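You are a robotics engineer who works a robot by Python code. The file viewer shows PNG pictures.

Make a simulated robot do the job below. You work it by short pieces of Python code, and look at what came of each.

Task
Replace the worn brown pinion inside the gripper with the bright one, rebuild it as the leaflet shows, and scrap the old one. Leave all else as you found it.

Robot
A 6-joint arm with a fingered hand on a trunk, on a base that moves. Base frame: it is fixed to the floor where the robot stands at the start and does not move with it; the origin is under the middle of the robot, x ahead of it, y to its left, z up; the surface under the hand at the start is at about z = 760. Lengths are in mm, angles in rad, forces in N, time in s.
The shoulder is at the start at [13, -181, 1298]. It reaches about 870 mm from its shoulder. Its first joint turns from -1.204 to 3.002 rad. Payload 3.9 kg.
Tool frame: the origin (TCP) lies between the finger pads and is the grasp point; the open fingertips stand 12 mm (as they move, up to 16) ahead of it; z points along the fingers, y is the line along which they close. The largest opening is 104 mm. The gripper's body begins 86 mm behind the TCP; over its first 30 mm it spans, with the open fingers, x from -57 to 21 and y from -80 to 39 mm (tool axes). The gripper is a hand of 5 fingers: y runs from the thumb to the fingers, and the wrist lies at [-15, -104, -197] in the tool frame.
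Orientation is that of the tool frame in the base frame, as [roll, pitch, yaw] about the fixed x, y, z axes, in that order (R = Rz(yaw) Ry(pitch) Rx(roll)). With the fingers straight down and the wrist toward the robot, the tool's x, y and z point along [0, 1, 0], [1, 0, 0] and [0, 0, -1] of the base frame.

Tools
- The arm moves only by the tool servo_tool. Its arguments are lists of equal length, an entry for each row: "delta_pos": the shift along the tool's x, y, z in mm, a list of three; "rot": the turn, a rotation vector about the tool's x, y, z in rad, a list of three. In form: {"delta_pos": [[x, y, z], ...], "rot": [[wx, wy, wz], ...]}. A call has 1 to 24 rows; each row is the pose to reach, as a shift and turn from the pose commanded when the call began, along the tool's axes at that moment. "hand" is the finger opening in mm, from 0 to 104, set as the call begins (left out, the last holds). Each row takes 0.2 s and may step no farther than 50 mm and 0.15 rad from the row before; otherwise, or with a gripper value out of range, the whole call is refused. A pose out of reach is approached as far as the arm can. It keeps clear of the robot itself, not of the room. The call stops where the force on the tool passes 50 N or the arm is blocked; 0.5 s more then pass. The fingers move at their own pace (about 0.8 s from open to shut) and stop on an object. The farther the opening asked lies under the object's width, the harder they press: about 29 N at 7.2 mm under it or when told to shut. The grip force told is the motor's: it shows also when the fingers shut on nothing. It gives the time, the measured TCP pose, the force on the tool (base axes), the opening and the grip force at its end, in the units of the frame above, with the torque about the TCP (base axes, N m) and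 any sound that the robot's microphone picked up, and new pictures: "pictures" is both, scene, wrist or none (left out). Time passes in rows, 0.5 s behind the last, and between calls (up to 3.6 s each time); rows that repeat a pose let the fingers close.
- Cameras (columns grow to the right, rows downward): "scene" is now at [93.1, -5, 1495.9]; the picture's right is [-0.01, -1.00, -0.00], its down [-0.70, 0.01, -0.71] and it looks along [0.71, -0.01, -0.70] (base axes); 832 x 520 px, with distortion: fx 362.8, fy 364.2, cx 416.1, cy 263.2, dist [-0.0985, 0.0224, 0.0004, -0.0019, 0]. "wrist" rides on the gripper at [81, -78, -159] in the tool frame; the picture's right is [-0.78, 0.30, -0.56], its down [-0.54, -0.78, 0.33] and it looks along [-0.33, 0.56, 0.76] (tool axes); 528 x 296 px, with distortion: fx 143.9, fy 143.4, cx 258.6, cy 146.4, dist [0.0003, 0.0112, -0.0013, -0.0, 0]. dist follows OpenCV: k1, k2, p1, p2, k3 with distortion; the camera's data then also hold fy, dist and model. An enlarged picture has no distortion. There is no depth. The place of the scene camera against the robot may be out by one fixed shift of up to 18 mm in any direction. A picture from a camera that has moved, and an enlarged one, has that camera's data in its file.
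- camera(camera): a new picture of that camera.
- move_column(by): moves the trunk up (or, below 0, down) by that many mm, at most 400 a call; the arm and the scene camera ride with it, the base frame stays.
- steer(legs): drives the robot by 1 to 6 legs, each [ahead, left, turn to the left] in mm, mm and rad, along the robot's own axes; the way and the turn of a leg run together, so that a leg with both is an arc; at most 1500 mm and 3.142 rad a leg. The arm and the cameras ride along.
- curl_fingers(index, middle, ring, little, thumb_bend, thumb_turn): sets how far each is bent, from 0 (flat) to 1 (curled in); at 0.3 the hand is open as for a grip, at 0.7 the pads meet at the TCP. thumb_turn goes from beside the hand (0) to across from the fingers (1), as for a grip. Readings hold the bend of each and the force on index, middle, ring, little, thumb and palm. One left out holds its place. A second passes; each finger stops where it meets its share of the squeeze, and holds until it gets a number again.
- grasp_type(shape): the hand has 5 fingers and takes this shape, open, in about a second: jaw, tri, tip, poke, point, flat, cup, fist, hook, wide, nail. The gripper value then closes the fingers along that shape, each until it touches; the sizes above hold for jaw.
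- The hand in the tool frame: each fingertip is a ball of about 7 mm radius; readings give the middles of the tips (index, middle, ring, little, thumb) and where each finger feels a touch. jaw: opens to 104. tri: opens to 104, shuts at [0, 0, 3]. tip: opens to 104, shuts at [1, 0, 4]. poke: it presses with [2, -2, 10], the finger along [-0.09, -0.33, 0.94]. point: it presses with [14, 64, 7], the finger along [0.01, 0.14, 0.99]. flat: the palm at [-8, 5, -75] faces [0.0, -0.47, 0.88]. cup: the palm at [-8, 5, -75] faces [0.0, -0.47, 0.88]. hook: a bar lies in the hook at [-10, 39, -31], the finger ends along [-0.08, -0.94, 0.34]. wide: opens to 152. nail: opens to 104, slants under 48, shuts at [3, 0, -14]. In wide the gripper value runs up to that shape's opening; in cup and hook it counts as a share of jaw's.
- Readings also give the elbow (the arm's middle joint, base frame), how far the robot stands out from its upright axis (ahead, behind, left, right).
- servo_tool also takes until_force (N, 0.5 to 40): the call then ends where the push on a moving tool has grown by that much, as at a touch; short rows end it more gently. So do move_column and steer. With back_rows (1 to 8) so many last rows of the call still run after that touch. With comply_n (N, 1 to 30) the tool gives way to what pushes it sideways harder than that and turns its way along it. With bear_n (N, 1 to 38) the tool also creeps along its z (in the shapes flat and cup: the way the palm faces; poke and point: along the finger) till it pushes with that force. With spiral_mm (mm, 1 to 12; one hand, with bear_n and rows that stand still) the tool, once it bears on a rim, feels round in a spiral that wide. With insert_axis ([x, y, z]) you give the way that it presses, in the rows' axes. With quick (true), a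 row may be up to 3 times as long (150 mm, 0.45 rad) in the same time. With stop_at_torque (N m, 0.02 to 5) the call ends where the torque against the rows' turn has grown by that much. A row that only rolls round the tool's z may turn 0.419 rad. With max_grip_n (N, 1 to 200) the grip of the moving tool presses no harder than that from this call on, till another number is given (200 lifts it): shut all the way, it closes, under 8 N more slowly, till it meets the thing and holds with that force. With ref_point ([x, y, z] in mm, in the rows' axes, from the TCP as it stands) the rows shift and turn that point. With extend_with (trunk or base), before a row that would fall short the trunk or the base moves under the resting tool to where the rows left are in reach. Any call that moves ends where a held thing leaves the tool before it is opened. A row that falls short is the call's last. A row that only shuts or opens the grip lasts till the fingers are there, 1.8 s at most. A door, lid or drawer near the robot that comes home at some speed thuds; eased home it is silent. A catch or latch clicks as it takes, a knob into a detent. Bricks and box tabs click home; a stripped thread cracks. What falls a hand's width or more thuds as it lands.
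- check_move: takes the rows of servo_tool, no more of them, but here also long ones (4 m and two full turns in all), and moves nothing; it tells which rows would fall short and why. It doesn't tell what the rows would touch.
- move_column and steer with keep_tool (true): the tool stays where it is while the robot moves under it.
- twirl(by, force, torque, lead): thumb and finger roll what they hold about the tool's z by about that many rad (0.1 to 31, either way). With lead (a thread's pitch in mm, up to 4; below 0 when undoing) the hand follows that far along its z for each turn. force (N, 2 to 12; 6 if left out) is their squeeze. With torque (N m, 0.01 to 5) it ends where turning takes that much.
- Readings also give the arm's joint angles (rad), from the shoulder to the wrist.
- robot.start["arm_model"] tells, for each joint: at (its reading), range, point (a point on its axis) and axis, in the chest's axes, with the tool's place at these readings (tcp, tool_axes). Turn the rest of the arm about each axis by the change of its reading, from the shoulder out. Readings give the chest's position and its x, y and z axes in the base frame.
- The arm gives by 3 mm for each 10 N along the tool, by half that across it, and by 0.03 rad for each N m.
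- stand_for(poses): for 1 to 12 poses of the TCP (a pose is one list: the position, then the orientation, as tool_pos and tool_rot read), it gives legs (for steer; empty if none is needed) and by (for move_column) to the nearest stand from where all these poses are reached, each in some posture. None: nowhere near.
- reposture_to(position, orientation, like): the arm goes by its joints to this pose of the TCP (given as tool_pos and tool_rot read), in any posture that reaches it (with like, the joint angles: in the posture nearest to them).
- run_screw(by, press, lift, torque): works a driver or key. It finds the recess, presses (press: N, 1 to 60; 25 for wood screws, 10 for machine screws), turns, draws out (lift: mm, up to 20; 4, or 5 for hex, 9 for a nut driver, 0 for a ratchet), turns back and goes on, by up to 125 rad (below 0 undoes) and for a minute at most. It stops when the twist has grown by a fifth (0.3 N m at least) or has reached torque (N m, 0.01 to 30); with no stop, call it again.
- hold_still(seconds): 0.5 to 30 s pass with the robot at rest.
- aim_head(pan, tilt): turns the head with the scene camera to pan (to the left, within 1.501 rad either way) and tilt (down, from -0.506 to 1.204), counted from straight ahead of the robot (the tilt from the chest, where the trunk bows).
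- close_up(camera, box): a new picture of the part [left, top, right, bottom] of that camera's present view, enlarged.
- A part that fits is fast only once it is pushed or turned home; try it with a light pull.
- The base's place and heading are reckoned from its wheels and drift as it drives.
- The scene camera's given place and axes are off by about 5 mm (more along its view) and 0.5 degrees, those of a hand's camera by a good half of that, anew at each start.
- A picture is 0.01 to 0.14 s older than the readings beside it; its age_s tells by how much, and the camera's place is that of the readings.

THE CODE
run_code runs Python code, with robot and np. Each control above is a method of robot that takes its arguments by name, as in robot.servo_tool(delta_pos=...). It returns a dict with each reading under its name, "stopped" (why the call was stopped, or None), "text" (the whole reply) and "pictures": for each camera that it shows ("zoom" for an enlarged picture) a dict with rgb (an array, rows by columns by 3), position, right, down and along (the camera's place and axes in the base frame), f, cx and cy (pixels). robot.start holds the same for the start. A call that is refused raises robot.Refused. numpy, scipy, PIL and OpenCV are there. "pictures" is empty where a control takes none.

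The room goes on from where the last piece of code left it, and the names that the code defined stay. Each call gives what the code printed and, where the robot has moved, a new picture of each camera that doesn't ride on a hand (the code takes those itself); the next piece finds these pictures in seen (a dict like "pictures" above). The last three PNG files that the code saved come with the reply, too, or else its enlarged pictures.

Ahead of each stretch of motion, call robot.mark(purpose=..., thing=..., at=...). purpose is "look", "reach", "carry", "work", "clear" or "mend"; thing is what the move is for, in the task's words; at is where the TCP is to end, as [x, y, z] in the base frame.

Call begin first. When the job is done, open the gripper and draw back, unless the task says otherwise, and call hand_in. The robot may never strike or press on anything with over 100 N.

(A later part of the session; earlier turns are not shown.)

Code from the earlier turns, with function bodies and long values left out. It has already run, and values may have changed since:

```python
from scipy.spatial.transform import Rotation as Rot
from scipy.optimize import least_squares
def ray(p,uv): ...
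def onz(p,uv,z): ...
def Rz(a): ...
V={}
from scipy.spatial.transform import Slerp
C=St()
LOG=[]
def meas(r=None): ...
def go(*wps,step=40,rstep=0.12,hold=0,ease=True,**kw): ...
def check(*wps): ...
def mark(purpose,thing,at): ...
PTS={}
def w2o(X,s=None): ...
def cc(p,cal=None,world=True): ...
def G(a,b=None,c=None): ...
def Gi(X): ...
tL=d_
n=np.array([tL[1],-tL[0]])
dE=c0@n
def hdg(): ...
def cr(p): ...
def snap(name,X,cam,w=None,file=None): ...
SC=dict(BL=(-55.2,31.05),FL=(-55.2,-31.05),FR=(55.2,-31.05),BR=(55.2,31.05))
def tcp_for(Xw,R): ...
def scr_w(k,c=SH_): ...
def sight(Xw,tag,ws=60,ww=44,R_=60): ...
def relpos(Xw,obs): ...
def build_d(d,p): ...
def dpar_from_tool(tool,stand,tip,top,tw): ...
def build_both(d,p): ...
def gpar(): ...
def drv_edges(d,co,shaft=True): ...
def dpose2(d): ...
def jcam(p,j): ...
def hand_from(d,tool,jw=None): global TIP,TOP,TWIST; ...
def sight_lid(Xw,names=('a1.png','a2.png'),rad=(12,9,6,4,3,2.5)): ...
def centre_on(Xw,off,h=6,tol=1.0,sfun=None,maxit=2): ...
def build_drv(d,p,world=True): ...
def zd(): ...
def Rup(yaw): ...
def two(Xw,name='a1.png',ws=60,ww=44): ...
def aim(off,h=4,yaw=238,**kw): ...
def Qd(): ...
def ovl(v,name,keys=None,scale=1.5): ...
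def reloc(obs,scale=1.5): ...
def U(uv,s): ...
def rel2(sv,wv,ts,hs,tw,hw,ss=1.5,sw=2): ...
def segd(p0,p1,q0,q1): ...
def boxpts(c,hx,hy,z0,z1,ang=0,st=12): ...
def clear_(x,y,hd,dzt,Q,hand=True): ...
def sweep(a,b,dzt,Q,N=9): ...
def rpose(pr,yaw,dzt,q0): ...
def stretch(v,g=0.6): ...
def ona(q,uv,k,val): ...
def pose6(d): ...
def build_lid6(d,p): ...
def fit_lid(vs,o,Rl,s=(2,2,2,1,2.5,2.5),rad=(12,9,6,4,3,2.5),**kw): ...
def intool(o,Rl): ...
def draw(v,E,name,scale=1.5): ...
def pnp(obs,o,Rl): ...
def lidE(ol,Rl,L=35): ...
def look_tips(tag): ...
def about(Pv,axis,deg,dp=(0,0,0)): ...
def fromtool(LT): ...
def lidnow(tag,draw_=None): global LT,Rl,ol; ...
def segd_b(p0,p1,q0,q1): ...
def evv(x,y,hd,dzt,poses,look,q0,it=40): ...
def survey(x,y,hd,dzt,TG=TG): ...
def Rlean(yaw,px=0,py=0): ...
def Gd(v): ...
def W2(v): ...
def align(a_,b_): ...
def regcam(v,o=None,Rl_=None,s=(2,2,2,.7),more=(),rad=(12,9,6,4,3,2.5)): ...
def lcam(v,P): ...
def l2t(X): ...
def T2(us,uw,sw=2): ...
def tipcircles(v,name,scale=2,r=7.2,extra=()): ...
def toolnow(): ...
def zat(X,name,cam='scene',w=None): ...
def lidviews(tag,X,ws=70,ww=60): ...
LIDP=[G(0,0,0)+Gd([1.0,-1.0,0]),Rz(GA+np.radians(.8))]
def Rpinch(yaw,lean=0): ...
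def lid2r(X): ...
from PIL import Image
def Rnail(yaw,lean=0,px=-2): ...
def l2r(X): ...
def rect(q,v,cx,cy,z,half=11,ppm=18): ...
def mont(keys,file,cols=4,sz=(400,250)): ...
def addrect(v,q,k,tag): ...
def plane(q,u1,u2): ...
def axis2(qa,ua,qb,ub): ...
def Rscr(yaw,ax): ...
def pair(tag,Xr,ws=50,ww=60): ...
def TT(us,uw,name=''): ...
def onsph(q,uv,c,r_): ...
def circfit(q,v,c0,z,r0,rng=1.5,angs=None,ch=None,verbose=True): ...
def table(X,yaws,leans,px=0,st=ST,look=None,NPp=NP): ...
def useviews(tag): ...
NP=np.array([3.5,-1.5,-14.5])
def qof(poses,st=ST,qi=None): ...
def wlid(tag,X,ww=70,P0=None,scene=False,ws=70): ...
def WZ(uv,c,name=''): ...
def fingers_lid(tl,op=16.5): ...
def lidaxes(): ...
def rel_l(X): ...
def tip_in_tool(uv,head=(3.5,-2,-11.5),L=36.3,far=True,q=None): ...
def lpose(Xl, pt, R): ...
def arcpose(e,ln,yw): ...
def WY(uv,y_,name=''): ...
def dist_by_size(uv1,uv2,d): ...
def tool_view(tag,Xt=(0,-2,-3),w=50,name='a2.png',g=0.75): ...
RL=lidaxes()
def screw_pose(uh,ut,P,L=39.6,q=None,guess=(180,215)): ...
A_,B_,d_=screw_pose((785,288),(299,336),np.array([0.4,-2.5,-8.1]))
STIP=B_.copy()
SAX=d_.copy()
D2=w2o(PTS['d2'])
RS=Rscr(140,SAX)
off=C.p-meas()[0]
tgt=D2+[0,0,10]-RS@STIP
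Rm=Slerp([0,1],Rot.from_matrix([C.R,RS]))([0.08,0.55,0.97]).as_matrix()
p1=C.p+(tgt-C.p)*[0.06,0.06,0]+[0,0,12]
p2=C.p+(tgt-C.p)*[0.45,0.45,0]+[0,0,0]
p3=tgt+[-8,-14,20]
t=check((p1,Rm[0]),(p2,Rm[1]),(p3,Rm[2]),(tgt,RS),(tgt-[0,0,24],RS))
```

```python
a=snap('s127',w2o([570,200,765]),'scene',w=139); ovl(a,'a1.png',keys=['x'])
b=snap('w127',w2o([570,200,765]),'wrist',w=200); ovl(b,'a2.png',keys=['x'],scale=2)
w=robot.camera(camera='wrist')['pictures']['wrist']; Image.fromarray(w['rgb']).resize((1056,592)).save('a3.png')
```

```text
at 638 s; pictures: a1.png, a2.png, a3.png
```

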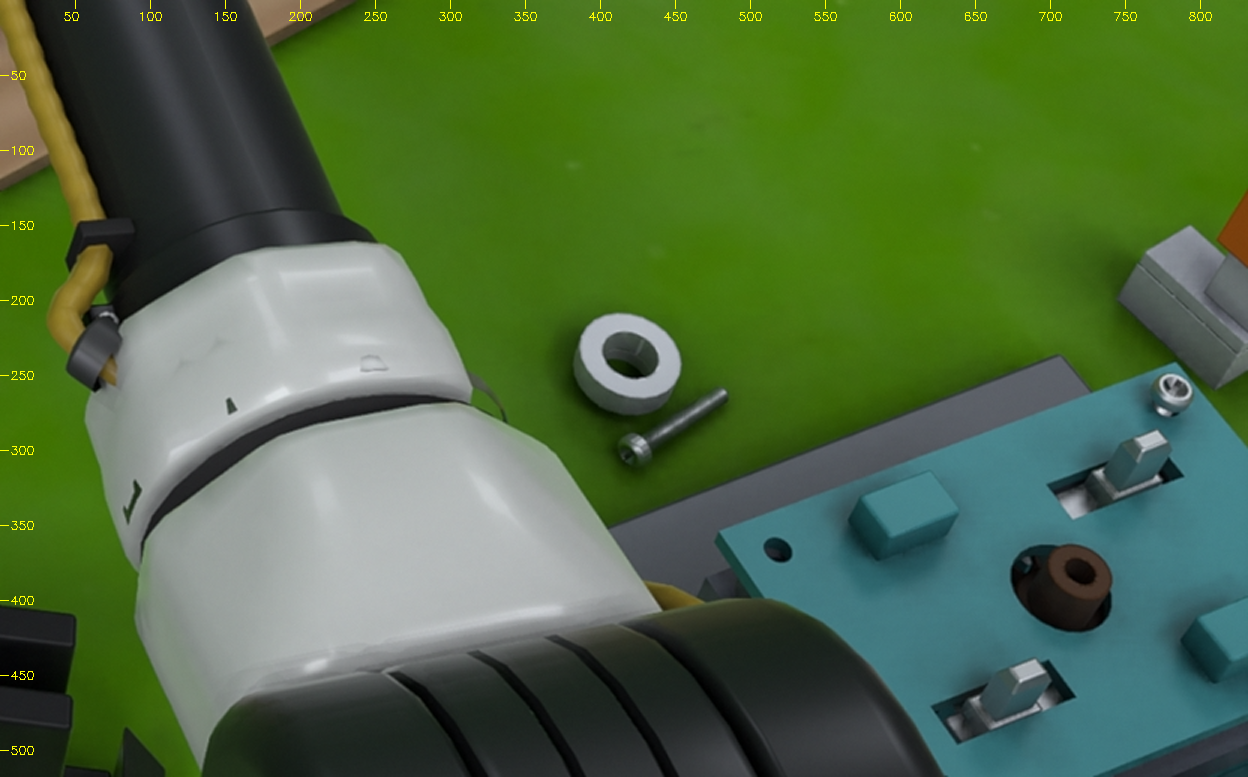

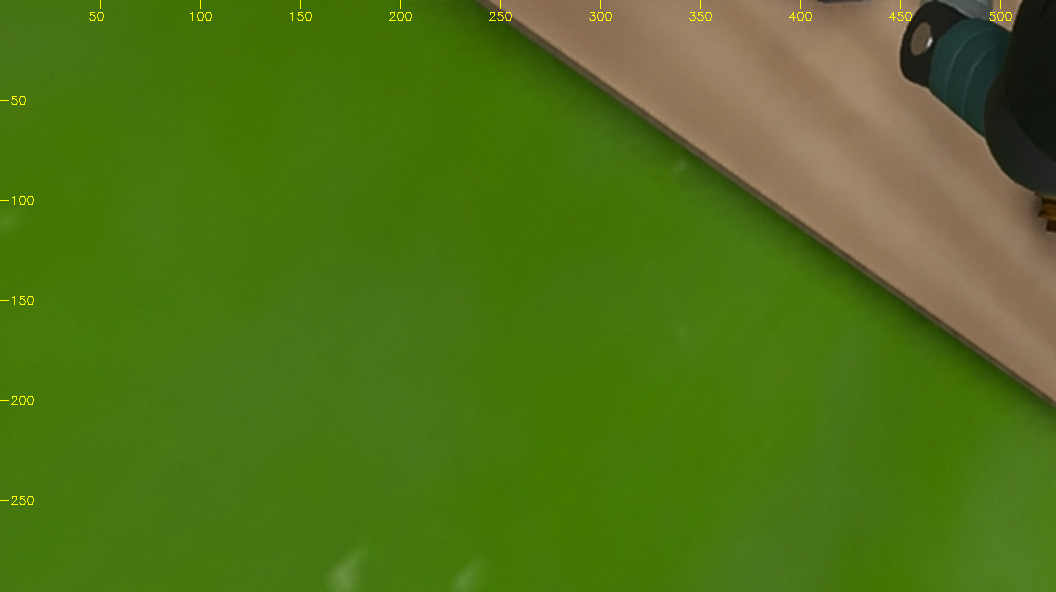

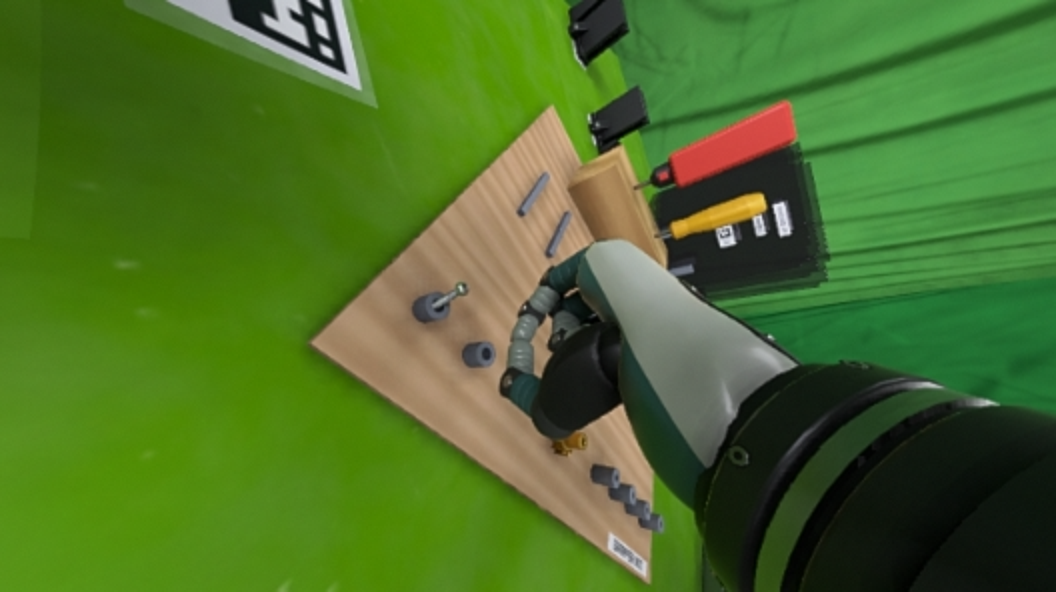

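```python
q=cc(V['s127'])
BLh=onz(q,U((638,448),1.5),764.5); BLt=onz(q,U((724,397),1.5),762.5); BRG=onz(q,U((630,354),1.5),773.7)
print(BLh,BLt,np.linalg.norm(BLh-BLt),Gi(BLh),Gi(BLt),BRG,Gi(BRG))
def scan(st,items):
    for nm,X,yaws,ln,pt in items:
        ps=[(np.array(X)+[0,0,dz]-Rlean(y_,-3,ln)@pt,Rlean(y_,-3,ln)) for y_ in yaws for dz in (0,40)]
        qi=np.array([[.4,.5,0,1.6,.4,-1.4,-np.radians(y_-st[2]-100)*.8] for y_ in yaws for dz in (0,40)])
        Q,err,marg,sv,vis,el=evv(*st,ps,[np.array(X)-[0,0,15]]*len(ps),qi,it=50)
        ok=((err<.5)&(marg>.08)&(Q[:,1]>-0.03)&(Q[:,3]>0.45)).reshape(-1,2).all(1); v=vis.reshape(-1,2).min(1)
        print('  %-5s'%nm,' '.join('%d:%s'%(y_,'%d'%v_ if o_ else '--') for y_,o_,v_ in zip(yaws,ok,v)))
YW=list(range(100,261,20))
ITEMS=[('FR',G(55.2,-31,7),YW,0,NP),('BR',G(55.2,31,7),YW,0,NP),('FL',G(-55.2,-31,7),YW,0,NP),('BL',G(-55.2,31,7),YW,0,NP),('cen',G(0,0,3),YW,0,NP),('h1',np.array(PTS['h1'])+[0,0,15],YW,0,NP),('h2',np.array(PTS['h2'])+[0,0,15],YW,0,NP),('d1',np.array(PTS['d1'])+[0,0,21],YW,0,NP),('d2',np.array(PTS['d2'])+[0,0,21],YW,0,NP),('pin',np.array(PTS['pin'])-[0,0,6],YW,0,NP),('brg',BRG-[0,0,4],YW,0,NP),('park',np.array([653,278,780.]),YW,0,np.zeros(3))]
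for v_,hd,dz in ((-240,82,10),(-240,82,-40),(-170,72,-20),(-100,62,-20),(0,50,-20)):
    xy=n*(dE-228)+tL*v_; print(v_,xy.round(),hd,dz); scan((xy[0],xy[1],hd,dz),ITEMS)
```

```text
[542.89 186.17 764.5 ] [565.07 162.28 762.5 ] 32.66006405638032 [-19.73 104.71 -87.83] [ 12.36 110.45 -89.83] [566.31 189.84 773.7 ] [-10.16 126.4  -78.63]
-240 [ 175. -195.] 82 10
  FR    100:-- 120:-- 140:-- 160:-2 180:4 200:18 220:17 240:14 260:8
  BR    100:-- 120:-- 140:-13 160:-21 180:-1 200:23 220:24 240:20 260:12
  FL    100:-- 120:-- 140:-- 160:-- 180:-- 200:4 220:20 240:20 260:15
  BL    100:-- 120:-- 140:-- 160:-- 180:-22 200:8 220:26 240:25 260:20
  cen   100:-- 120:-- 140:-- 160:-- 180:-9 200:19 220:22 240:19 260:14
  h1    100:-33 120:-10 140:15 160:0 180:-- 200:-- 220:-- 240:-- 260:--
  h2    100:-32 120:-1 140:15 160:0 180:-- 200:-- 220:-- 240:-- 260:--
  d1    100:-- 120:-- 140:-- 160:-- 180:-- 200:-- 220:-- 240:-- 260:--
  d2    100:-- 120:-- 140:-- 160:-- 180:-- 200:-- 220:-- 240:-- 260:--
  pin   100:-- 120:-26 140:5 160:-1 180:-- 200:-- 220:-- 240:-- 260:--
  brg   100:-18 120:-44 140:-19 160:-8 180:-16 200:20 220:27 240:24 260:19
  park  100:-26 120:-33 140:-4 160:5 180:-11 200:23 220:-- 240:-- 260:--
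-240 [ 175. -195.] 82 -40
  FR    100:-- 120:-- 140:-- 160:-- 180:-- 200:-- 220:-- 240:-- 260:8
  BR    100:-- 120:-- 140:-9 160:-- 180:-- 200:-- 220:-- 240:20 260:12
  FL    100:-- 120:-- 140:-- 160:-- 180:-- 200:4 220:22 240:20 260:16
  BL    100:-- 120:-- 140:-- 160:-- 180:-21 200:7 220:27 240:26 260:20
  cen   100:-- 120:-- 140:-- 160:-- 180:-13 200:18 220:23 240:20 260:14
  h1    100:-32 120:-3 140:20 160:2 180:17 200:-- 220:-- 240:-- 260:--
  h2    100:-26 120:6 140:20 160:3 180:25 200:-- 220:-- 240:-- 260:--
  d1    100:-- 120:-- 140:-15 160:15 180:2 200:-- 220:-- 240:-- 260:--
  d2    100:-- 120:-32 140:-8 160:17 180:0 200:-- 220:-- 240:-- 260:--
  pin   100:-41 120:-21 140:11 160:3 180:5 200:-- 220:-- 240:-- 260:--
  brg   100:-21 120:-42 140:-16 160:-9 180:-11 200:22 220:28 240:25 260:21
  park  100:-28 120:-27 140:1 160:6 180:-1 200:27 220:40 240:-- 260:--
-170 [ 153. -128.] 72 -20
  FR    100:-- 120:-- 140:-- 160:-- 180:-- 200:-- 220:-- 240:10 260:3
  BR    100:-- 120:-- 140:0 160:-17 180:13 200:-- 220:21 240:15 260:7
  FL    100:-- 120:-- 140:-- 160:-- 180:-- 200:16 220:17 240:15 260:--
  BL    100:-- 120:-- 140:-- 160:-- 180:-14 200:20 220:23 240:20 260:--
  cen   100:-- 120:-- 140:-- 160:-- 180:3 200:20 220:19 240:15 260:8
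  h1    100:-33 120:0 140:12 160:-3 180:23 200:-- 220:-- 240:-- 260:--
  h2    100:-26 120:6 140:10 160:0 180:31 200:-- 220:-- 240:-- 260:--
  d1    100:-- 120:-32 140:-12 160:11 180:-8 200:-- 220:-- 240:-- 260:--
  d2    100:-- 120:-34 140:-4 160:6 180:-7 200:-- 220:-- 240:-- 260:--
  pin   100:-42 120:-17 140:12 160:-5 180:8 200:-- 220:-- 240:-- 260:--
  brg   100:-- 120:-44 140:-10 160:-12 180:-3 200:26 220:26 240:22 260:17
  park  100:-28 120:-26 140:1 160:-4 180:0 200:34 220:38 240:-- 260:--
-100 [131. -62.] 62 -20
  FR    100:-- 120:-- 140:-- 160:-- 180:-- 200:-- 220:-- 240:6 260:-1
  BR    100:-- 120:-- 140:-10 160:-4 180:22 200:22 220:18 240:11 260:2
  FL    100:-- 120:-- 140:-- 160:-- 180:-- 200:15 220:14 240:10 260:--
  BL    100:-- 120:-- 140:-- 160:-- 180:2 200:21 220:20 240:16 260:--
  cen   100:-- 120:-- 140:-- 160:-- 180:-- 200:18 220:16 240:10 260:--
  h1    100:-29 120:5 140:5 160:-1 180:32 200:-- 220:-- 240:-- 260:--
  h2    100:-22 120:10 140:4 160:4 180:-- 200:-- 220:-- 240:-- 260:--
  d1    100:-- 120:-- 140:-- 160:3 180:-11 200:-- 220:-- 240:-- 260:--
  d2    100:-- 120:-- 140:1 160:-2 180:-4 200:-- 220:-- 240:-- 260:--
  pin   100:-38 120:-10 140:8 160:-11 180:16 200:-- 220:-- 240:-- 260:--
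  brg   100:-- 120:-- 140:-1 160:-18 180:10 200:27 220:24 240:20 260:--
  park  100:-- 120:-20 140:5 160:-9 180:9 200:39 220:36 240:-- 260:--
0 [100.  33.] 50 -20
  FR    100:-- 120:-- 140:-- 160:-- 180:-- 200:-- 220:-- 240:0 260:-7
  BR    100:-- 120:-5 140:-14 160:18 180:-- 200:-- 220:14 240:6 260:--
  FL    100:-- 120:-- 140:-- 160:-- 180:-- 200:-- 220:10 240:-- 260:--
  BL    100:-- 120:-- 140:-- 160:0 180:19 200:19 220:16 240:-- 260:--
  cen   100:-- 120:-- 140:-- 160:-- 180:-- 200:16 220:12 240:5 260:--
  h1    100:-18 120:13 140:-2 160:8 180:-- 200:-- 220:-- 240:-- 260:--
  h2    100:-11 120:18 140:0 160:-- 180:-- 200:-- 220:-- 240:-- 260:--
  d1    100:-- 120:-- 140:-- 160:-- 180:-1 200:-- 220:-- 240:-- 260:--
  d2    100:-- 120:-- 140:-- 160:-14 180:7 200:-- 220:-- 240:-- 260:--
  pin   100:-32 120:1 140:-2 160:-6 180:-- 200:-- 220:-- 240:-- 260:--
  brg   100:-- 120:-14 140:-10 160:-4 180:24 200:25 220:22 240:15 260:--
  park  100:-- 120:-10 140:-6 160:-4 180:24 200:37 220:34 240:-- 260:--
at 638 s; pictures: none, as the robot has not moved
```

```python
YW=list(range(60,261,20))
ITEMS=[('FR',G(55.2,-31,7),YW,0,NP),('BR',G(55.2,31,7),YW,0,NP),('FL',G(-55.2,-31,7),YW,0,NP),('BL',G(-55.2,31,7),YW,0,NP),('cen',G(0,0,3),YW,0,NP),('lid',G(0,0,-2),[122.7],6,np.zeros(3)),('h1',np.array(PTS['h1'])+[0,0,15],YW,0,NP),('h2',np.array(PTS['h2'])+[0,0,15],YW,0,NP),('d1',np.array(PTS['d1'])+[0,0,21],YW,0,NP),('d2',np.array(PTS['d2'])+[0,0,21],YW,0,NP),('pin',np.array(PTS['pin'])-[0,0,6],YW,0,NP),('brg',BRG-[0,0,4],YW,0,NP),('park',np.array([653,278,780.]),YW,0,np.zeros(3))]
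for st in ((-24,352,23.4,10),(5,250,23,-10),(20,200,28,-10),(40,130,35,0),(70,40,45,0),(110,-80,60,0)):
    print(st,'gap',round(dE-n@st[:2]),'v',round(tL@st[:2])); scan(st,ITEMS)
```

```text
(-24, 352, 23.4, 10) gap 244 v 342
  FR    60:-14 80:-- 100:-- 120:-- 140:-- 160:29 180:24 200:19 220:-- 240:-- 260:--
  BR    60:-18 80:7 100:-9 120:7 140:33 160:31 180:26 200:21 220:-- 240:-- 260:--
  FL    60:-35 80:-5 100:-18 120:-- 140:-- 160:26 180:22 200:13 220:4 240:-- 260:--
  BL    60:-40 80:-11 100:-20 120:-1 140:29 160:28 180:25 200:19 220:-- 240:-- 260:--
  cen   60:-29 80:0 100:-18 120:9 140:31 160:28 180:24 200:19 220:-- 240:-- 260:--
  lid   122:--
  h1    60:-- 80:-- 100:-- 120:-- 140:-- 160:-- 180:-- 200:-- 220:-- 240:-- 260:--
  h2    60:-- 80:-- 100:-- 120:-- 140:-- 160:-- 180:-- 200:-- 220:-- 240:-- 260:--
  d1    60:-- 80:-- 100:-- 120:0 140:-20 160:-- 180:-- 200:-- 220:-- 240:-- 260:--
  d2    60:-- 80:-- 100:-4 120:-3 140:-11 160:-- 180:-- 200:-- 220:-- 240:-- 260:--
  pin   60:-- 80:-- 100:-- 120:-- 140:-- 160:-- 180:-- 200:-- 220:-- 240:-- 260:--
  brg   60:-38 80:-14 100:-7 120:-17 140:19 160:30 180:26 200:-- 220:-- 240:-- 260:--
  park  60:-32 80:-22 100:10 120:-8 140:5 160:-- 180:-- 200:-- 220:-- 240:-- 260:--
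(5, 250, 23, -10) gap 249 v 236
  FR    60:-35 80:-6 100:-20 120:1 140:-- 160:28 180:25 200:17 220:7 240:-- 260:--
  BR    60:-33 80:-10 100:-18 120:-7 140:28 160:30 180:27 200:22 220:-- 240:-- 260:--
  FL    60:-- 80:-- 100:-6 120:-11 140:20 160:22 180:19 200:13 220:5 240:-- 260:--
  BL    60:-- 80:-- 100:-2 120:-24 140:9 160:26 180:24 200:19 220:-- 240:-- 260:--
  cen   60:-- 80:-17 100:-13 120:-10 140:24 160:28 180:24 200:17 220:-- 240:-- 260:--
  lid   122:1
  h1    60:-- 80:-- 100:-- 120:-- 140:-- 160:-- 180:-- 200:-- 220:-- 240:-- 260:--
  h2    60:-- 80:-- 100:-- 120:-- 140:-- 160:-- 180:-- 200:-- 220:-- 240:-- 260:--
  d1    60:-- 80:-- 100:-- 120:-- 140:-- 160:-- 180:-- 200:-- 220:-- 240:-- 260:--
  d2    60:-- 80:-- 100:-- 120:-- 140:-- 160:-- 180:-- 200:-- 220:-- 240:-- 260:--
  pin   60:-- 80:-- 100:-- 120:-- 140:-- 160:-- 180:-- 200:-- 220:-- 240:-- 260:--
  brg   60:-- 80:-- 100:-2 120:-15 140:3 160:29 180:27 200:23 220:-- 240:-- 260:--
  park  60:-- 80:-- 100:-- 120:0 140:-6 160:26 180:-- 200:-- 220:-- 240:-- 260:--
(20, 200, 28, -10) gap 251 v 183
  FR    60:-45 80:-14 100:-17 120:-7 140:-- 160:-- 180:23 200:16 220:7 240:-- 260:--
  BR    60:-37 80:-19 100:-9 120:-13 140:18 160:30 180:27 200:22 220:-- 240:-- 260:--
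  FL    60:-- 80:-- 100:-- 120:-7 140:11 160:20 180:18 200:13 220:6 240:-- 260:--
  BL    60:-- 80:-- 100:-- 120:-19 140:-2 160:24 180:23 200:19 220:-- 240:-- 260:--
  cen   60:-- 80:-- 100:-4 120:-20 140:14 160:25 180:23 200:17 220:9 240:-- 260:--
  lid   122:-5
  h1    60:-- 80:-- 100:-- 120:-- 140:-- 160:-- 180:-- 200:-- 220:-- 240:-- 260:--
  h2    60:-- 80:-- 100:-- 120:-- 140:-- 160:-- 180:-- 200:-- 220:-- 240:-- 260:--
  d1    60:-- 80:-- 100:-- 120:-- 140:-- 160:-- 180:-- 200:-- 220:-- 240:-- 260:--
  d2    60:-- 80:-- 100:-- 120:-- 140:-- 160:-1 180:-- 200:-- 220:-- 240:-- 260:--
  pin   60:-- 80:-- 100:-- 120:-- 140:-- 160:-- 180:-- 200:-- 220:-- 240:-- 260:--
  brg   60:-- 80:-- 100:-11 120:-11 140:-7 160:27 180:27 200:23 220:19 240:-- 260:--
  park  60:-- 80:-- 100:-- 120:5 140:-9 160:17 180:38 200:-- 220:-- 240:-- 260:--
(40, 130, 35, 0) gap 254 v 111
  FR    60:-- 80:-27 100:-4 120:-17 140:14 160:-- 180:-- 200:16 220:8 240:-- 260:--
  BR    60:-- 80:-35 100:-6 120:-20 140:6 160:28 180:27 200:22 220:14 240:-- 260:--
  FL    60:-- 80:-- 100:-- 120:-- 140:4 160:17 180:17 200:14 220:8 240:-- 260:--
  BL    60:-- 80:-- 100:-- 120:-- 140:-12 160:17 180:22 200:20 220:14 240:-- 260:--
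  cen   60:-- 80:-- 100:-- 120:-16 140:0 160:22 180:22 200:18 220:11 240:-- 260:--
  lid   122:-18
  h1    60:-- 80:-- 100:-- 120:-- 140:-- 160:-- 180:-- 200:-- 220:-- 240:-- 260:--
  h2    60:-- 80:-- 100:-- 120:-- 140:-- 160:-- 180:-- 200:-- 220:-- 240:-- 260:--
  d1    60:-- 80:-- 100:-- 120:-- 140:-- 160:-- 180:-- 200:-- 220:-- 240:-- 260:--
  d2    60:-- 80:-- 100:-- 120:-- 140:-- 160:-12 180:-- 200:-- 220:-- 240:-- 260:--
  pin   60:-- 80:-- 100:-- 120:-- 140:-- 160:-- 180:-- 200:-- 220:-- 240:-- 260:--
  brg   60:-- 80:-- 100:-- 120:-2 140:-23 160:16 180:27 200:24 220:20 240:-- 260:--
  park  60:-- 80:-- 100:-- 120:3 140:-7 160:4 180:38 200:-- 220:-- 240:-- 260:--
(70, 40, 45, 0) gap 254 v 16
  FR    60:-- 80:-- 100:-- 120:-7 140:-2 160:20 180:20 200:16 220:10 240:2 260:--
  BR    60:-- 80:-- 100:-21 120:-11 140:-14 160:21 180:25 200:22 220:16 240:7 260:--
  FL    60:-- 80:-- 100:-- 120:-- 140:-- 160:-- 180:15 200:15 220:11 240:-- 260:--
  BL    60:-- 80:-- 100:-- 120:-- 140:-- 160:-3 180:21 200:21 220:17 240:-- 260:--
  cen   60:-- 80:-- 100:-- 120:-- 140:-8 160:12 180:20 200:18 220:13 240:-- 260:--
  lid   122:--
  h1    60:-- 80:-- 100:-- 120:-- 140:-- 160:-- 180:-- 200:-- 220:-- 240:-- 260:--
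  h2    60:-- 80:-- 100:-- 120:-- 140:-- 160:-- 180:-- 200:-- 220:-- 240:-- 260:--
  d1    60:-- 80:-- 100:-- 120:-- 140:-- 160:-- 180:-- 200:-- 220:-- 240:-- 260:--
  d2    60:-- 80:-- 100:-- 120:-- 140:-- 160:-16 180:-- 200:-- 220:-- 240:-- 260:--
  pin   60:-- 80:-- 100:-- 120:2 140:-- 160:-- 180:-- 200:-- 220:-- 240:-- 260:--
  brg   60:-- 80:-- 100:-- 120:-- 140:-15 160:-4 180:25 200:25 220:22 240:17 260:--
  park  60:-- 80:-- 100:-- 120:-- 140:-2 160:-7 180:25 200:-- 220:-- 240:-- 260:--
(110, -80, 60, 0) gap 254 v -111
  FR    60:-- 80:-- 100:-- 120:-- 140:-2 160:3 180:18 200:18 220:14 240:8 260:0
  BR    60:-- 80:-- 100:-- 120:-- 140:-16 160:-8 180:23 200:24 220:20 240:14 260:--
  FL    60:-- 80:-- 100:-- 120:-- 140:-- 160:-- 180:-- 200:17 220:16 240:-- 260:--
  BL    60:-- 80:-- 100:-- 120:-- 140:-- 160:-- 180:0 200:23 220:22 240:18 260:--
  cen   60:-- 80:-- 100:-- 120:-- 140:-- 160:-8 180:15 200:20 220:18 240:13 260:--
  lid   122:--
  h1    60:-- 80:-- 100:-26 120:0 140:7 160:-- 180:-- 200:-- 220:-- 240:-- 260:--
  h2    60:-- 80:-- 100:-- 120:6 140:7 160:-- 180:-- 200:-- 220:-- 240:-- 260:--
  d1    60:-- 80:-- 100:-- 120:-- 140:-- 160:-- 180:-- 200:-- 220:-- 240:-- 260:--
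  d2    60:-- 80:-- 100:-- 120:-- 140:1 160:-- 180:-- 200:-- 220:-- 240:-- 260:--
  pin   60:-- 80:-- 100:-- 120:-12 140:10 160:-- 180:-- 200:-- 220:-- 240:-- 260:--
  brg   60:-- 80:-- 100:-- 120:-- 140:0 160:-25 180:8 200:27 220:25 240:21 260:15
  park  60:-- 80:-- 100:-- 120:-23 140:7 160:-8 180:5 200:39 220:-- 240:-- 260:--
at 638 s; pictures: none, as the robot has not moved
```

```python
print([ (j['range']) for j in robot.start['arm_model']['joints']] if isinstance(robot.start['arm_model'],dict) and 'joints' in robot.start['arm_model'] else robot.start['arm_model'])
def okq(Q,err,marg): return (err<.5)&(marg>.06)&(Q[:,1]>-0.05-0.3*np.clip(Q[:,0],0,0.5))&(Q[:,3]>0.45)
def scan2(xyh,items,dzs=(-150,-100,-50,0,50)):
    for nm,X,yaws,ln,pt in items:
        out=[]
        for dzt in dzs:
            st=(*xyh,dzt)
            ps=[(np.array(X)+[0,0,dz]-Rlean(y_,-3,ln)@pt,Rlean(y_,-3,ln)) for y_ in yaws for dz in (0,40)]
            qi=np.array([[.4,.5,0,1.6,.4,-1.4,-np.radians(y_-st[2]-100)*.8] for y_ in yaws for dz in (0,40)])
            Q,err,marg,sv,vis,el=evv(*st,ps,[np.array(X)-[0,0,15]]*len(ps),qi,it=40)
            ok=okq(Q,err,marg).reshape(-1,2).all(1); v=vis.reshape(-1,2).min(1)
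            ys=[y_ for y_,o_ in zip(yaws,ok) if o_]
            if ys:
                i=np.argmax(np.where(ok,v,-999)); cl=clear_(*st,Q[2*i],hand=False); cl={k:x for k,x in cl.items() if x<25}
                out.append('%d:[%d-%d b%d v%d%s]'%(dzt,min(ys),max(ys),yaws[i],v[i],' '+str(cl) if cl else ''))
        print('  %-5s'%nm,' '.join(out))
ITEMS.append(('rails',np.array([800,512,780.]),YW,0,np.zeros(3)))
for xyh in ((-8,352,38),(-8,352,50),(22,260,45),(55,160,50),(153,-128,72),(175,-195,82)):
    print(xyh,'gap',round(dE-n@xyh[:2]),'v',round(tL@xyh[:2])); scan2(xyh,ITEMS)
```

```text
s': [[0.0, -1.0, 0.0026], [-0.9783, -0.0005, -0.2074], [0.0, 0.0, 0.0], [-0.059, -0.958, 0.2805], [0.8266, 0.1107, 0.5517], [0.086, -0.9938, 0.0705], [0.6099, -0.0035, -0.7925]], 'slides': [False, False, False, False, False, False, False], 'tcp': [513.2, -294.3, -350.6], 'tool_axes': [[0.0, 1.0, -0.0043], [0.9999, 0.0, 0.0101], [0.0101, -0.0043, -0.9999]]}
(-8, 352, 38) gap 229 v 336
  FR    0:[240-260 b240 v-2] 50:[200-260 b200 v-3]
  BR    -50:[240-240 b240 v2] 0:[200-240 b200 v19] 50:[60-240 b180 v17]
  FL    0:[60-260 b260 v-17] 50:[60-260 b220 v2]
  BL    -100:[260-260 b260 v-8] -50:[240-260 b240 v-1] 0:[60-240 b220 v8] 50:[60-240 b200 v17]
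  cen   -50:[260-260 b260 v-11] 0:[240-260 b240 v-3] 50:[60-240 b200 v10]
  lid   
  h1    -150:[60-140 b140 v42] -100:[60-120 b100 v34] -50:[80-100 b100 v25]
  h2    -150:[60-120 b100 v42 {'grip': 21}] -100:[80-100 b100 v22]
  d1    -150:[60-200 b180 v36 {'grip': -18}] -100:[60-220 b180 v35 {'grip': 24}] -50:[60-200 b180 v33] 0:[60-180 b180 v32] 50:[60-160 b160 v18]
  d2    -150:[60-200 b160 v39 {'grip': -27}] -100:[60-200 b160 v36 {'grip': 14}] -50:[60-180 b180 v34] 0:[60-160 b160 v27] 50:[60-160 b160 v26]
  pin   -150:[60-160 b160 v41] -100:[60-160 b160 v40] -50:[60-140 b100 v18] 0:[80-120 b100 v13]
  brg   -150:[200-220 b200 v25] -100:[60-220 b180 v28 {'grip': 6}] -50:[60-220 b160 v31 {'grip': -12}] 0:[60-200 b160 v29 {'grip': -12}] 50:[60-180 b160 v28 {'grip': -12}]
  park  -150:[60-200 b160 v44] -100:[60-200 b160 v43] -50:[60-180 b160 v41] 0:[60-180 b160 v40] 50:[60-160 b160 v38]
  rails -150:[100-120 b120 v13]
(-8, 352, 50) gap 229 v 336
  FR    
  BR    50:[220-260 b220 v-17]
  FL    
  BL    50:[60-260 b240 v-9]
  cen   50:[260-260 b260 v-24]
  lid   
  h1    -150:[60-140 b140 v45] -100:[60-140 b140 v38] -50:[60-120 b100 v30] 0:[80-100 b100 v24]
  h2    -150:[60-120 b100 v42] -100:[60-120 b100 v38] -50:[80-80 b80 v1]
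  d1    -150:[60-220 b180 v36] -100:[60-220 b180 v35] -50:[60-220 b180 v33] 0:[60-200 b180 v32] 50:[60-180 b180 v31]
  d2    -150:[60-220 b180 v37] -100:[60-220 b160 v38] -50:[60-200 b180 v34] 0:[60-180 b180 v33] 50:[60-160 b160 v28]
  pin   -150:[60-180 b160 v42] -100:[60-160 b160 v40] -50:[60-140 b100 v19] 0:[60-140 b140 v14] 50:[80-120 b100 v10]
  brg   -100:[240-260 b240 v6] -50:[200-240 b200 v16] 0:[60-240 b180 v13 {'grip': 6}] 50:[60-200 b140 v9 {'grip': -23}]
  park  -150:[200-220 b200 v38] -100:[60-220 b180 v40] -50:[60-200 b160 v41] 0:[60-180 b160 v40] 50:[60-160 b160 v38]
  rails -150:[80-140 b120 v32 {'A': -21}] -100:[100-120 b120 v23]
(22, 260, 45) gap 230 v 240
  FR    50:[60-260 b240 v-8]
  BR    0:[240-260 b240 v0] 50:[60-260 b220 v10]
  FL    0:[60-260 b80 v-16] 50:[60-260 b240 v-7]
  BL    -50:[60-260 b260 v-9] 0:[60-260 b240 v0] 50:[60-260 b200 v16]
  cen   0:[60-260 b260 v-13] 50:[60-260 b220 v6]
  lid   
  h1    -150:[60-160 b160 v43] -100:[60-160 b160 v42] -50:[60-140 b100 v20] 0:[80-120 b100 v14]
  h2    -150:[60-140 b140 v37] -100:[60-140 b100 v30 {'grip': 23}] -50:[60-120 b100 v25]
  d1    -150:[60-200 b180 v36 {'grip': -49}] -100:[60-220 b180 v35 {'grip': -8}] -50:[60-220 b180 v34] 0:[60-200 b180 v32] 50:[60-180 b180 v31]
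  d2    -150:[60-200 b180 v37 {'grip': -27}] -100:[60-220 b180 v36 {'grip': 10}] -50:[60-200 b180 v34] 0:[60-180 b180 v33] 50:[60-180 b180 v32]
  pin   -150:[60-180 b160 v41 {'grip': 6}] -100:[60-180 b160 v39] -50:[60-160 b160 v35] 0:[60-140 b100 v3] 50:[80-120 b100 v-1]
  brg   -150:[60-240 b220 v16] -100:[60-240 b200 v24] -50:[60-240 b160 v30 {'grip': -12}] 0:[60-240 b160 v28 {'grip': -12}] 50:[60-220 b160 v27 {'grip': -12}]
  park  -150:[60-220 b160 v43] -100:[60-220 b180 v40] -50:[60-220 b180 v39] 0:[60-200 b180 v37] 50:[60-180 b180 v35]
  rails -150:[100-140 b140 v23]
(55, 160, 50) gap 230 v 134
  FR    0:[60-80 b80 v-18] 50:[60-260 b240 v-4]
  BR    -50:[60-60 b60 v-41] 0:[60-260 b240 v1] 50:[60-260 b220 v11]
  FL    -50:[260-260 b260 v-9] 0:[240-260 b240 v-2] 50:[120-260 b160 v14]
  BL    -150:[260-260 b260 v-3] -100:[260-260 b260 v-3] -50:[240-260 b240 v3] 0:[100-260 b220 v11] 50:[100-260 b180 v19]
  cen   -50:[60-60 b60 v-44] 0:[60-260 b240 v0] 50:[60-260 b140 v14]
  lid   50:[122-122 b122 v-13]
  h1    -150:[60-180 b160 v43] -100:[60-180 b180 v39] -50:[60-160 b160 v33] 0:[60-140 b120 v7] 50:[100-120 b120 v2]
  h2    -150:[60-160 b160 v44 {'leaf': 15}] -100:[60-160 b160 v42 {'leaf': 15}] -50:[60-140 b100 v15] 0:[80-120 b120 v9]
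  d1    -150:[60-220 b200 v35 {'grip': -44}] -100:[60-220 b200 v34 {'grip': 3}] -50:[60-220 b200 v33] 0:[60-200 b200 v31] 50:[80-180 b180 v20]
  d2    -150:[60-220 b180 v38 {'grip': -49}] -100:[60-220 b180 v36 {'grip': -6}] -50:[60-200 b200 v33] 0:[60-200 b200 v31] 50:[60-180 b180 v29]
  pin   -150:[60-200 b180 v38 {'grip': 0}] -100:[60-200 b180 v37] -50:[60-180 b180 v36] 0:[60-160 b160 v14] 50:[80-140 b120 v3]
  brg   -150:[80-240 b220 v17] -100:[60-240 b200 v25] -50:[60-240 b180 v27 {'grip': 6}] 0:[60-240 b180 v26 {'grip': 6}] 50:[60-260 b180 v24 {'grip': 6}]
  park  -150:[60-220 b180 v42 {'grip': 22}] -100:[60-220 b180 v41 {'grip': 21}] -50:[60-220 b180 v39] 0:[60-220 b180 v37] 50:[60-200 b180 v35]
  rails 
(153, -128, 72) gap 228 v -170
  FR    -50:[260-260 b260 v3] 0:[200-260 b200 v16] 50:[160-260 b200 v15]
  BR    -150:[260-260 b260 v9] -100:[260-260 b260 v8] -50:[240-260 b240 v15] 0:[140-260 b200 v23] 50:[140-260 b200 v21]
  FL    -100:[240-240 b240 v16] -50:[220-240 b220 v18] 0:[200-240 b220 v17] 50:[200-260 b220 v15]
  BL    -150:[220-240 b220 v26] -100:[200-240 b200 v25] -50:[180-240 b220 v24] 0:[180-240 b220 v23] 50:[180-260 b220 v21]
  cen   -150:[260-260 b260 v10] -100:[240-260 b240 v15] -50:[220-260 b220 v19] 0:[180-260 b200 v19] 50:[160-260 b220 v17]
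  lid   
  h1    -150:[60-220 b200 v40 {'leaf': 22}] -100:[60-200 b200 v39] -50:[60-180 b180 v25] 0:[80-180 b180 v22] 50:[100-160 b140 v5]
  h2    -150:[60-200 b180 v43 {'leaf': -9}] -100:[60-200 b200 v39 {'leaf': -4}] -50:[60-180 b180 v33 {'leaf': -2}] 0:[80-160 b140 v8] 50:[100-140 b140 v2]
  d1    -150:[80-220 b220 v39] -100:[100-200 b200 v25] -50:[120-180 b160 v15] 0:[140-160 b160 v9]
  d2    -150:[60-220 b200 v39 {'grip': -3}] -100:[80-200 b200 v32] -50:[100-200 b200 v27] 0:[120-180 b160 v3]
  pin   -150:[60-220 b200 v40] -100:[60-200 b200 v39] -50:[80-180 b140 v15 {'grip': 23}] 0:[100-180 b140 v10] 50:[140-140 b140 v6]
  brg   -150:[120-240 b200 v31] -100:[60-260 b200 v30] -50:[60-260 b200 v28] 0:[60-260 b200 v26] 50:[60-260 b200 v24]
  park  -150:[80-240 b200 v44] -100:[60-240 b200 v42] -50:[60-240 b220 v39] 0:[80-220 b220 v37] 50:[100-200 b200 v31]
  rails 
(175, -195, 82) gap 229 v -240
  FR    -50:[260-260 b260 v8] 0:[160-260 b200 v18] 50:[160-260 b220 v16]
  BR    -100:[260-260 b260 v13] -50:[140-260 b240 v20] 0:[140-260 b220 v24] 50:[120-260 b220 v23]
  FL    -150:[260-260 b260 v17] -100:[240-260 b240 v21] -50:[200-260 b220 v22] 0:[200-260 b220 v21] 50:[200-260 b220 v19]
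  BL    -150:[220-260 b220 v30] -100:[180-260 b220 v29] -50:[180-260 b220 v28] 0:[180-260 b220 v27] 50:[180-260 b220 v24]
  cen   -150:[260-260 b260 v15] -100:[240-260 b240 v20] -50:[160-260 b220 v23] 0:[160-260 b220 v22] 50:[160-260 b220 v21]
  lid   
  h1    -150:[60-220 b200 v42 {'leaf': 11}] -100:[60-200 b200 v41 {'leaf': 22}] -50:[80-180 b140 v21] 0:[80-180 b140 v16] 50:[120-160 b140 v12]
  h2    -150:[60-200 b200 v42 {'leaf': -23}] -100:[60-200 b200 v41 {'leaf': -14}] -50:[60-180 b180 v25 {'leaf': -7}] 0:[80-160 b140 v16] 50:[120-140 b140 v12]
  d1    -150:[100-200 b200 v29 {'grip': 15}] -100:[100-200 b200 v21] -50:[140-180 b160 v16]
  d2    -150:[80-220 b220 v41] -100:[100-200 b200 v27] -50:[120-180 b160 v19] 0:[140-160 b160 v13]
  pin   -150:[60-220 b200 v41] -100:[80-200 b200 v40] -50:[80-180 b140 v12] 0:[120-160 b140 v6]
  brg   -150:[100-260 b220 v31] -100:[80-260 b220 v30] -50:[60-260 b220 v29] 0:[60-260 b220 v27] 50:[60-240 b220 v26]
  park  -150:[80-240 b220 v43] -100:[60-240 b220 v42] -50:[60-220 b220 v40] 0:[80-220 b220 v39] 50:[100-200 b200 v21]
  rails
at 638 s; pictures: none, as the robot has not moved
```

```python
def best(xyh,X,yaws,ln,pt,dzs,dh=(0,40),px=-3):
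    res=[]
    for dzt in dzs:
        st=(*xyh,dzt)
        ps=[(np.array(X)+[0,0,dz]-Rlean(y_,px,ln)@pt,Rlean(y_,px,ln)) for y_ in yaws for dz in dh]
        qi=np.array([[.4,.5,0,1.6,.4,-1.4,-np.radians(y_-st[2]-100)*.8] for y_ in yaws for dz in dh])
        Q,err,marg,sv,vis,el=evv(*st,ps,[np.array(X)-[0,0,15]]*len(ps),qi,it=30)
        ok=okq(Q,err,marg).reshape(-1,len(dh)).all(1); v=vis.reshape(-1,len(dh)).min(1)
        for i,y_ in enumerate(yaws):
            if ok[i]: res.append((dzt,y_,int(v[i]),Q[len(dh)*i]))
    return res
for gap in (228,255):
  for v_ in (340,280,220,160):
    for hd in (20,26,32,38):
        xy=n*(dE-gap)+tL*v_; xyh=(xy[0],xy[1],hd)
        L=best(xyh,G(0,0,-2),[122.7],6,np.zeros(3),(0,50),dh=(0,35))
        if not L: continue
        H=best(xyh,np.array(PTS['h1'])+[0,0,15],[80,100,120,140],0,NP,(-50,-90,-130,-170))
        Pn=best(xyh,np.array(PTS['pin'])-[0,0,6],[80,100,120,140],0,NP,(0,-50,-90))
        print(gap,v_,hd,xy.round(),'lid',[(a,c) for a,b,c,_ in L],'h1',[(a,b,c) for a,b,c,_ in H[:3]],'pin',[(a,b,c) for a,b,c,_ in Pn[:2]])
```

```text
228 340 20 [ -8. 356.] lid [(0, 22), (50, 23)] h1 [(-130, 80, -10), (-130, 100, 18), (-170, 80, -7)] pin [(-90, 80, -17), (-90, 100, 14)]
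228 340 26 [ -8. 356.] lid [(50, 24)] h1 [(-90, 80, -10), (-90, 100, 15), (-130, 80, -5)] pin [(-50, 80, -14), (-50, 100, 16)]
228 280 20 [ 11. 299.] lid [(0, 10), (50, 11)] h1 [(-130, 80, -18), (-130, 100, 14), (-130, 120, 18)] pin [(-50, 100, 3), (-50, 120, 3)]
228 280 26 [ 11. 299.] lid [(50, 12)] h1 [(-90, 80, -16), (-90, 100, 16), (-90, 120, 13)] pin [(-50, 80, -22), (-50, 100, 7)]
228 220 20 [ 30. 242.] lid [(0, 1), (50, 2)] h1 [(-90, 100, 3), (-130, 80, -28), (-130, 100, 5)] pin [(-50, 100, -4), (-50, 120, 6)]
228 220 26 [ 30. 242.] lid [(0, 1), (50, 3)] h1 [(-50, 100, 4), (-90, 80, -24), (-90, 100, 9)] pin [(-50, 80, -29), (-50, 100, -1)]
228 220 32 [ 30. 242.] lid [(50, 3)] h1 [(-50, 80, -20), (-50, 100, 11), (-50, 120, 10)] pin [(0, 100, -3), (0, 120, 0)]
228 220 38 [ 30. 242.] lid [(50, 4)] h1 [(-50, 80, -17), (-50, 100, 15), (-50, 120, 10)] pin [(0, 80, -33), (0, 100, 0)]
228 160 20 [ 49. 185.] lid [(0, -12), (50, -8)] h1 [(-90, 100, -5), (-90, 120, 17), (-130, 80, -37)] pin [(-50, 100, -14), (-50, 120, 12)]
228 160 26 [ 49. 185.] lid [(0, -11), (50, -8)] h1 [(-50, 100, -3), (-50, 120, 12), (-90, 80, -33)] pin [(-50, 80, -31), (-50, 100, -11)]
228 160 32 [ 49. 185.] lid [(0, -10), (50, -7)] h1 [(-50, 80, -27), (-50, 100, 2), (-50, 120, 12)] pin [(0, 100, -12), (0, 120, 5)]
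228 160 38 [ 49. 185.] lid [(0, -10), (50, -6)] h1 [(-50, 80, -24), (-50, 100, 5), (-50, 120, 12)] pin [(0, 80, -39), (0, 100, -11)]
255 340 20 [-34. 347.] lid [(0, 20), (50, 21)] h1 [(-170, 80, -8)] pin []
255 340 26 [-34. 347.] lid [(50, 22)] h1 [(-170, 80, -6), (-170, 100, 25)] pin [(-90, 80, -17), (-90, 100, 15)]
255 280 20 [-15. 290.] lid [(0, 7), (50, 8)] h1 [(-170, 80, -16), (-170, 100, 14), (-170, 120, 25)] pin [(-90, 100, 2)]
255 280 26 [-15. 290.] lid [(0, 8), (50, 9)] h1 [(-130, 80, -17), (-130, 100, 14), (-170, 80, -14)] pin [(-90, 80, -24), (-90, 100, 7)]
255 280 32 [-15. 290.] lid [(50, 10)] h1 [(-90, 80, -17), (-90, 100, 15), (-130, 80, -11)] pin [(-50, 80, -21), (-50, 100, 9)]
255 220 20 [  4. 233.] lid [(0, -3), (50, -2)] h1 [(-130, 100, 4), (-170, 80, -25), (-170, 100, 5)] pin [(-90, 100, -6), (-90, 120, 15)]
255 220 26 [  4. 233.] lid [(0, -2), (50, -1)] h1 [(-130, 80, -25), (-130, 100, 7), (-130, 120, 22)] pin [(-50, 100, -4), (-90, 80, -33)]
255 220 32 [  4. 233.] lid [(0, -2), (50, 0)] h1 [(-90, 80, -23), (-90, 100, 9), (-90, 120, 18)] pin [(-50, 80, -27), (-50, 100, 0)]
255 220 38 [  4. 233.] lid [(50, 0)] h1 [(-50, 80, -22), (-50, 100, 10), (-50, 120, 15)] pin [(0, 100, -1), (0, 120, 3)]
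255 160 20 [ 23. 176.] lid [(0, -15), (50, -11)] h1 [(-130, 100, -4), (-130, 120, 19), (-170, 80, -34)] pin [(-90, 100, -16), (-90, 120, 14)]
255 160 26 [ 23. 176.] lid [(0, -14), (50, -10)] h1 [(-90, 100, -3), (-130, 80, -34), (-130, 100, -1)] pin [(-90, 80, -39), (-90, 100, -12)]
255 160 32 [ 23. 176.] lid [(0, -13), (50, -9)] h1 [(-90, 80, -32), (-90, 100, 1), (-90, 120, 20)] pin [(-50, 80, -34), (-50, 100, -8)]
255 160 38 [ 23. 176.] lid [(0, -12), (50, -8)] h1 [(-50, 80, -29), (-50, 100, 3), (-50, 120, 16)] pin [(0, 100, -10), (0, 120, 8)]
at 638 s; pictures: none, as the robot has not moved
```

```python
YW=list(range(60,261,20))
for xyh in ((0,335,25),(-5,345,26)):
    print(xyh,'gap',round(dE-n@xyh[:2]))
    for nm,X,yaws,ln,pt in ITEMS[:-1]:
        out=[]
        for dzt in (-130,-90,-50,10,50):
            B=best(xyh,X,yaws,ln,pt,(dzt,))
            if B: out.append('%d:'%dzt+','.join('%d(%d)'%(b,c) for a,b,c,_ in B if c>-5 or len(B)<3))
        print(' ',nm,' '.join(out))
for l in LOG:
    pass
print(sorted(set((round(l['trunk travel left (down, up)'][0]),) for l in LOG if 'trunk travel left (down, up)' in l)))
```

```text
(0, 335, 25) gap 227
  FR -90:220(7) -50:200(17),220(7) 10:180(23),200(17),220(6) 50:80(-2),140(29),160(26),180(22),200(16),220(6)
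  BR -130:200(22) -90:200(22) -50:180(27),200(22) 10:80(3),120(7),140(32),160(30),180(26),200(21) 50:80(1),120(4),140(31),160(28),180(24),200(19),220(11)
  FL -130:240(-3) -90:220(3),240(-5) -50:60(-33),220(3) 10:180(19),200(11),220(2) 50:120(7),140(23),160(23),180(19),200(11),220(1)
  BL -130:200(18),220(9) -90:200(17),220(8) -50:180(25),200(17),220(8) 10:120(-2),140(26),160(27),180(24),200(17),220(8) 50:140(24),160(26),180(23),200(17),220(7)
  cen -130:220(8) -90:60(-20),220(7) -50:200(17),220(7) 10:80(-3),160(27),180(24),200(16),220(6) 50:80(-4),120(4),140(28),160(26),180(22),200(16),220(6)
  lid 50:122(19)
  h1 -130:100(24),120(19) -90:80(-13),100(18)
  h2 
  d1 -130:120(5),160(22),180(35),200(32) -90:120(2),160(22),180(34),200(31) -50:120(3),160(17),180(33) 10:120(2),160(13) 50:120(-2)
  d2 -130:100(-2),120(6),140(1),160(34),180(36),200(32) -90:100(-2),120(3),140(1),160(29),180(35) -50:100(-4),120(4),160(25) 10:120(-2) 50:
  pin -130:100(19),120(11),140(20) -90:100(16),120(5),140(14) -50:100(13),120(2)
  brg -130:140(27),160(32),180(29),200(25) -90:140(25),160(31),180(28),200(23) -50:140(20),160(30),180(27),200(22) 10:100(-3),140(17),160(29),180(25) 50:140(18),160(27),180(24)
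  park -130:100(17),120(0),140(14),160(43),180(41),200(37) -90:100(13),120(-2),140(12),160(42),180(40) -50:100(9),120(-3),140(10),160(41),180(38) 10:100(5),140(2),160(39) 50:100(2),140(0)
(-5, 345, 26) gap 229
  FR -130:240(0) -90:220(8) -50:220(7) 10:180(24),200(17),220(7) 50:80(-2),160(26),180(22),200(17),220(6)
  BR -130:200(23),220(13) -90:200(22) -50:180(28),200(23) 10:80(5),140(33),160(30),180(26),200(21) 50:80(3),120(5),140(31),160(28),180(24),200(19),220(12)
  FL -130:240(-3) -90:240(-5) -50:220(3) 10:200(12),220(2) 50:120(8),140(24),180(19),200(11),220(1)
  BL -130:220(9) -90:200(17),220(9) -50:180(25),200(17),220(8) 10:120(0),140(27),160(28),180(24),200(17),220(8) 50:120(-4),140(25),160(26),180(23),200(17),220(7)
  cen -130:220(8) -90:220(8) -50:200(17),220(7) 10:80(-1),180(24),200(17),220(7) 50:80(-2),120(6),140(29),160(26),180(22),200(16),220(6)
  lid 50:122(22)
  h1 -130:100(25),120(20) -90:80(-11),100(19)
  h2 
  d1 -130:120(4),160(25),180(35),200(32) -90:120(1),160(24),180(34),200(31) -50:120(2),160(19),180(33) 10:120(0),160(15) 50:120(-4),160(15)
  d2 -130:100(1),120(6),140(3),160(36),180(36),200(32) -90:100(0),120(3),140(2),160(31),180(35) -50:100(-2),120(4),160(27) 10:120(-4) 50:
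  pin -130:100(22),120(11),140(21) -90:100(18),120(6),140(16) -50:100(15),120(2)
  brg -130:80(-3),140(29),160(32),180(29),200(25) -90:120(-4),140(26),160(31),180(28),200(23) -50:140(22),160(30),180(27),200(22) 10:140(19),160(29),180(25) 50:140(20),160(28)
  park -130:100(19),120(0),140(17),160(44),180(41),200(37) -90:100(15),120(-1),140(15),160(42),180(40) -50:100(11),120(-1),140(12),160(41),180(38) 10:100(7),140(3),160(39) 50:100(4),140(1)
[(-453,), (-452,), (-410,), (-400,), (-351,), (-350,), (-347,), (-251,), (-151,), (-150,)]
at 638 s; pictures: none, as the robot has not moved
```

```python
def screw_hover(k,yaw,px=-4,lean=0,h=19):
    R=Rnail(yaw,lean,px); return w2o(G(*SC[k],h))-R@NP,R
tgt,RN=screw_hover('BR',150)
p1=C.p+[-12,-14,45]; p2=C.p+(tgt-C.p)*[0.55,0.55,0]+[0,0,90]; p3=tgt+[6,12,16]
t=check((p1,),(p2,RN),(p3,RN),(tgt,RN),(tgt-[0,0,12],RN))
if 'every row' in t:
    mark('reach','lid screw (back right)',tgt)
    r=go((p1,),(p2,RN),(p3,RN),(tgt,RN),step=38,hand=16)
    LIDP[1]=Rz(np.radians(-57.8)); 
    lidviews('128',G(55.2,31.05,8)); print(C.tl[0]+C.tl[1]@NP,C.r['fingertips'])
```

```text
every row is in reach
t 640.8 pos [539.3  67.6 857.2] rpy [176.01   0.   148.17] F [1.1, 0.1, 0.4] M [-0.02, 0.02, -0.05] w 15.1 gf 0.1 ff [0.0, 0.0, 0.0, 0.0, 0.0, 0.0] stop None
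   > joints allow a turn about the tool's z of: [2.967, -1.222]
   > stops so far: 2
n [592] med 0.48 x=466.78(0.07) y=112.47(0.08) z=852.32(0.05) yaw=-58.19(0.08)
n [505] med 0.17 x=466.27(0.08) y=112.63(0.13) z=852.89(0.23) yaw=-58.26(0.10)
[54.45 34.1  17.6 ] [[3.0, 14.7, -12.9], [-9.1, -4.7, -46.8], [-24.5, -7.7, -54.8], [-35.8, -9.2, -61.5], [3.9, -16.7, -15.1]]
at 641 s; pictures: scene, a1.png, a2.png
```

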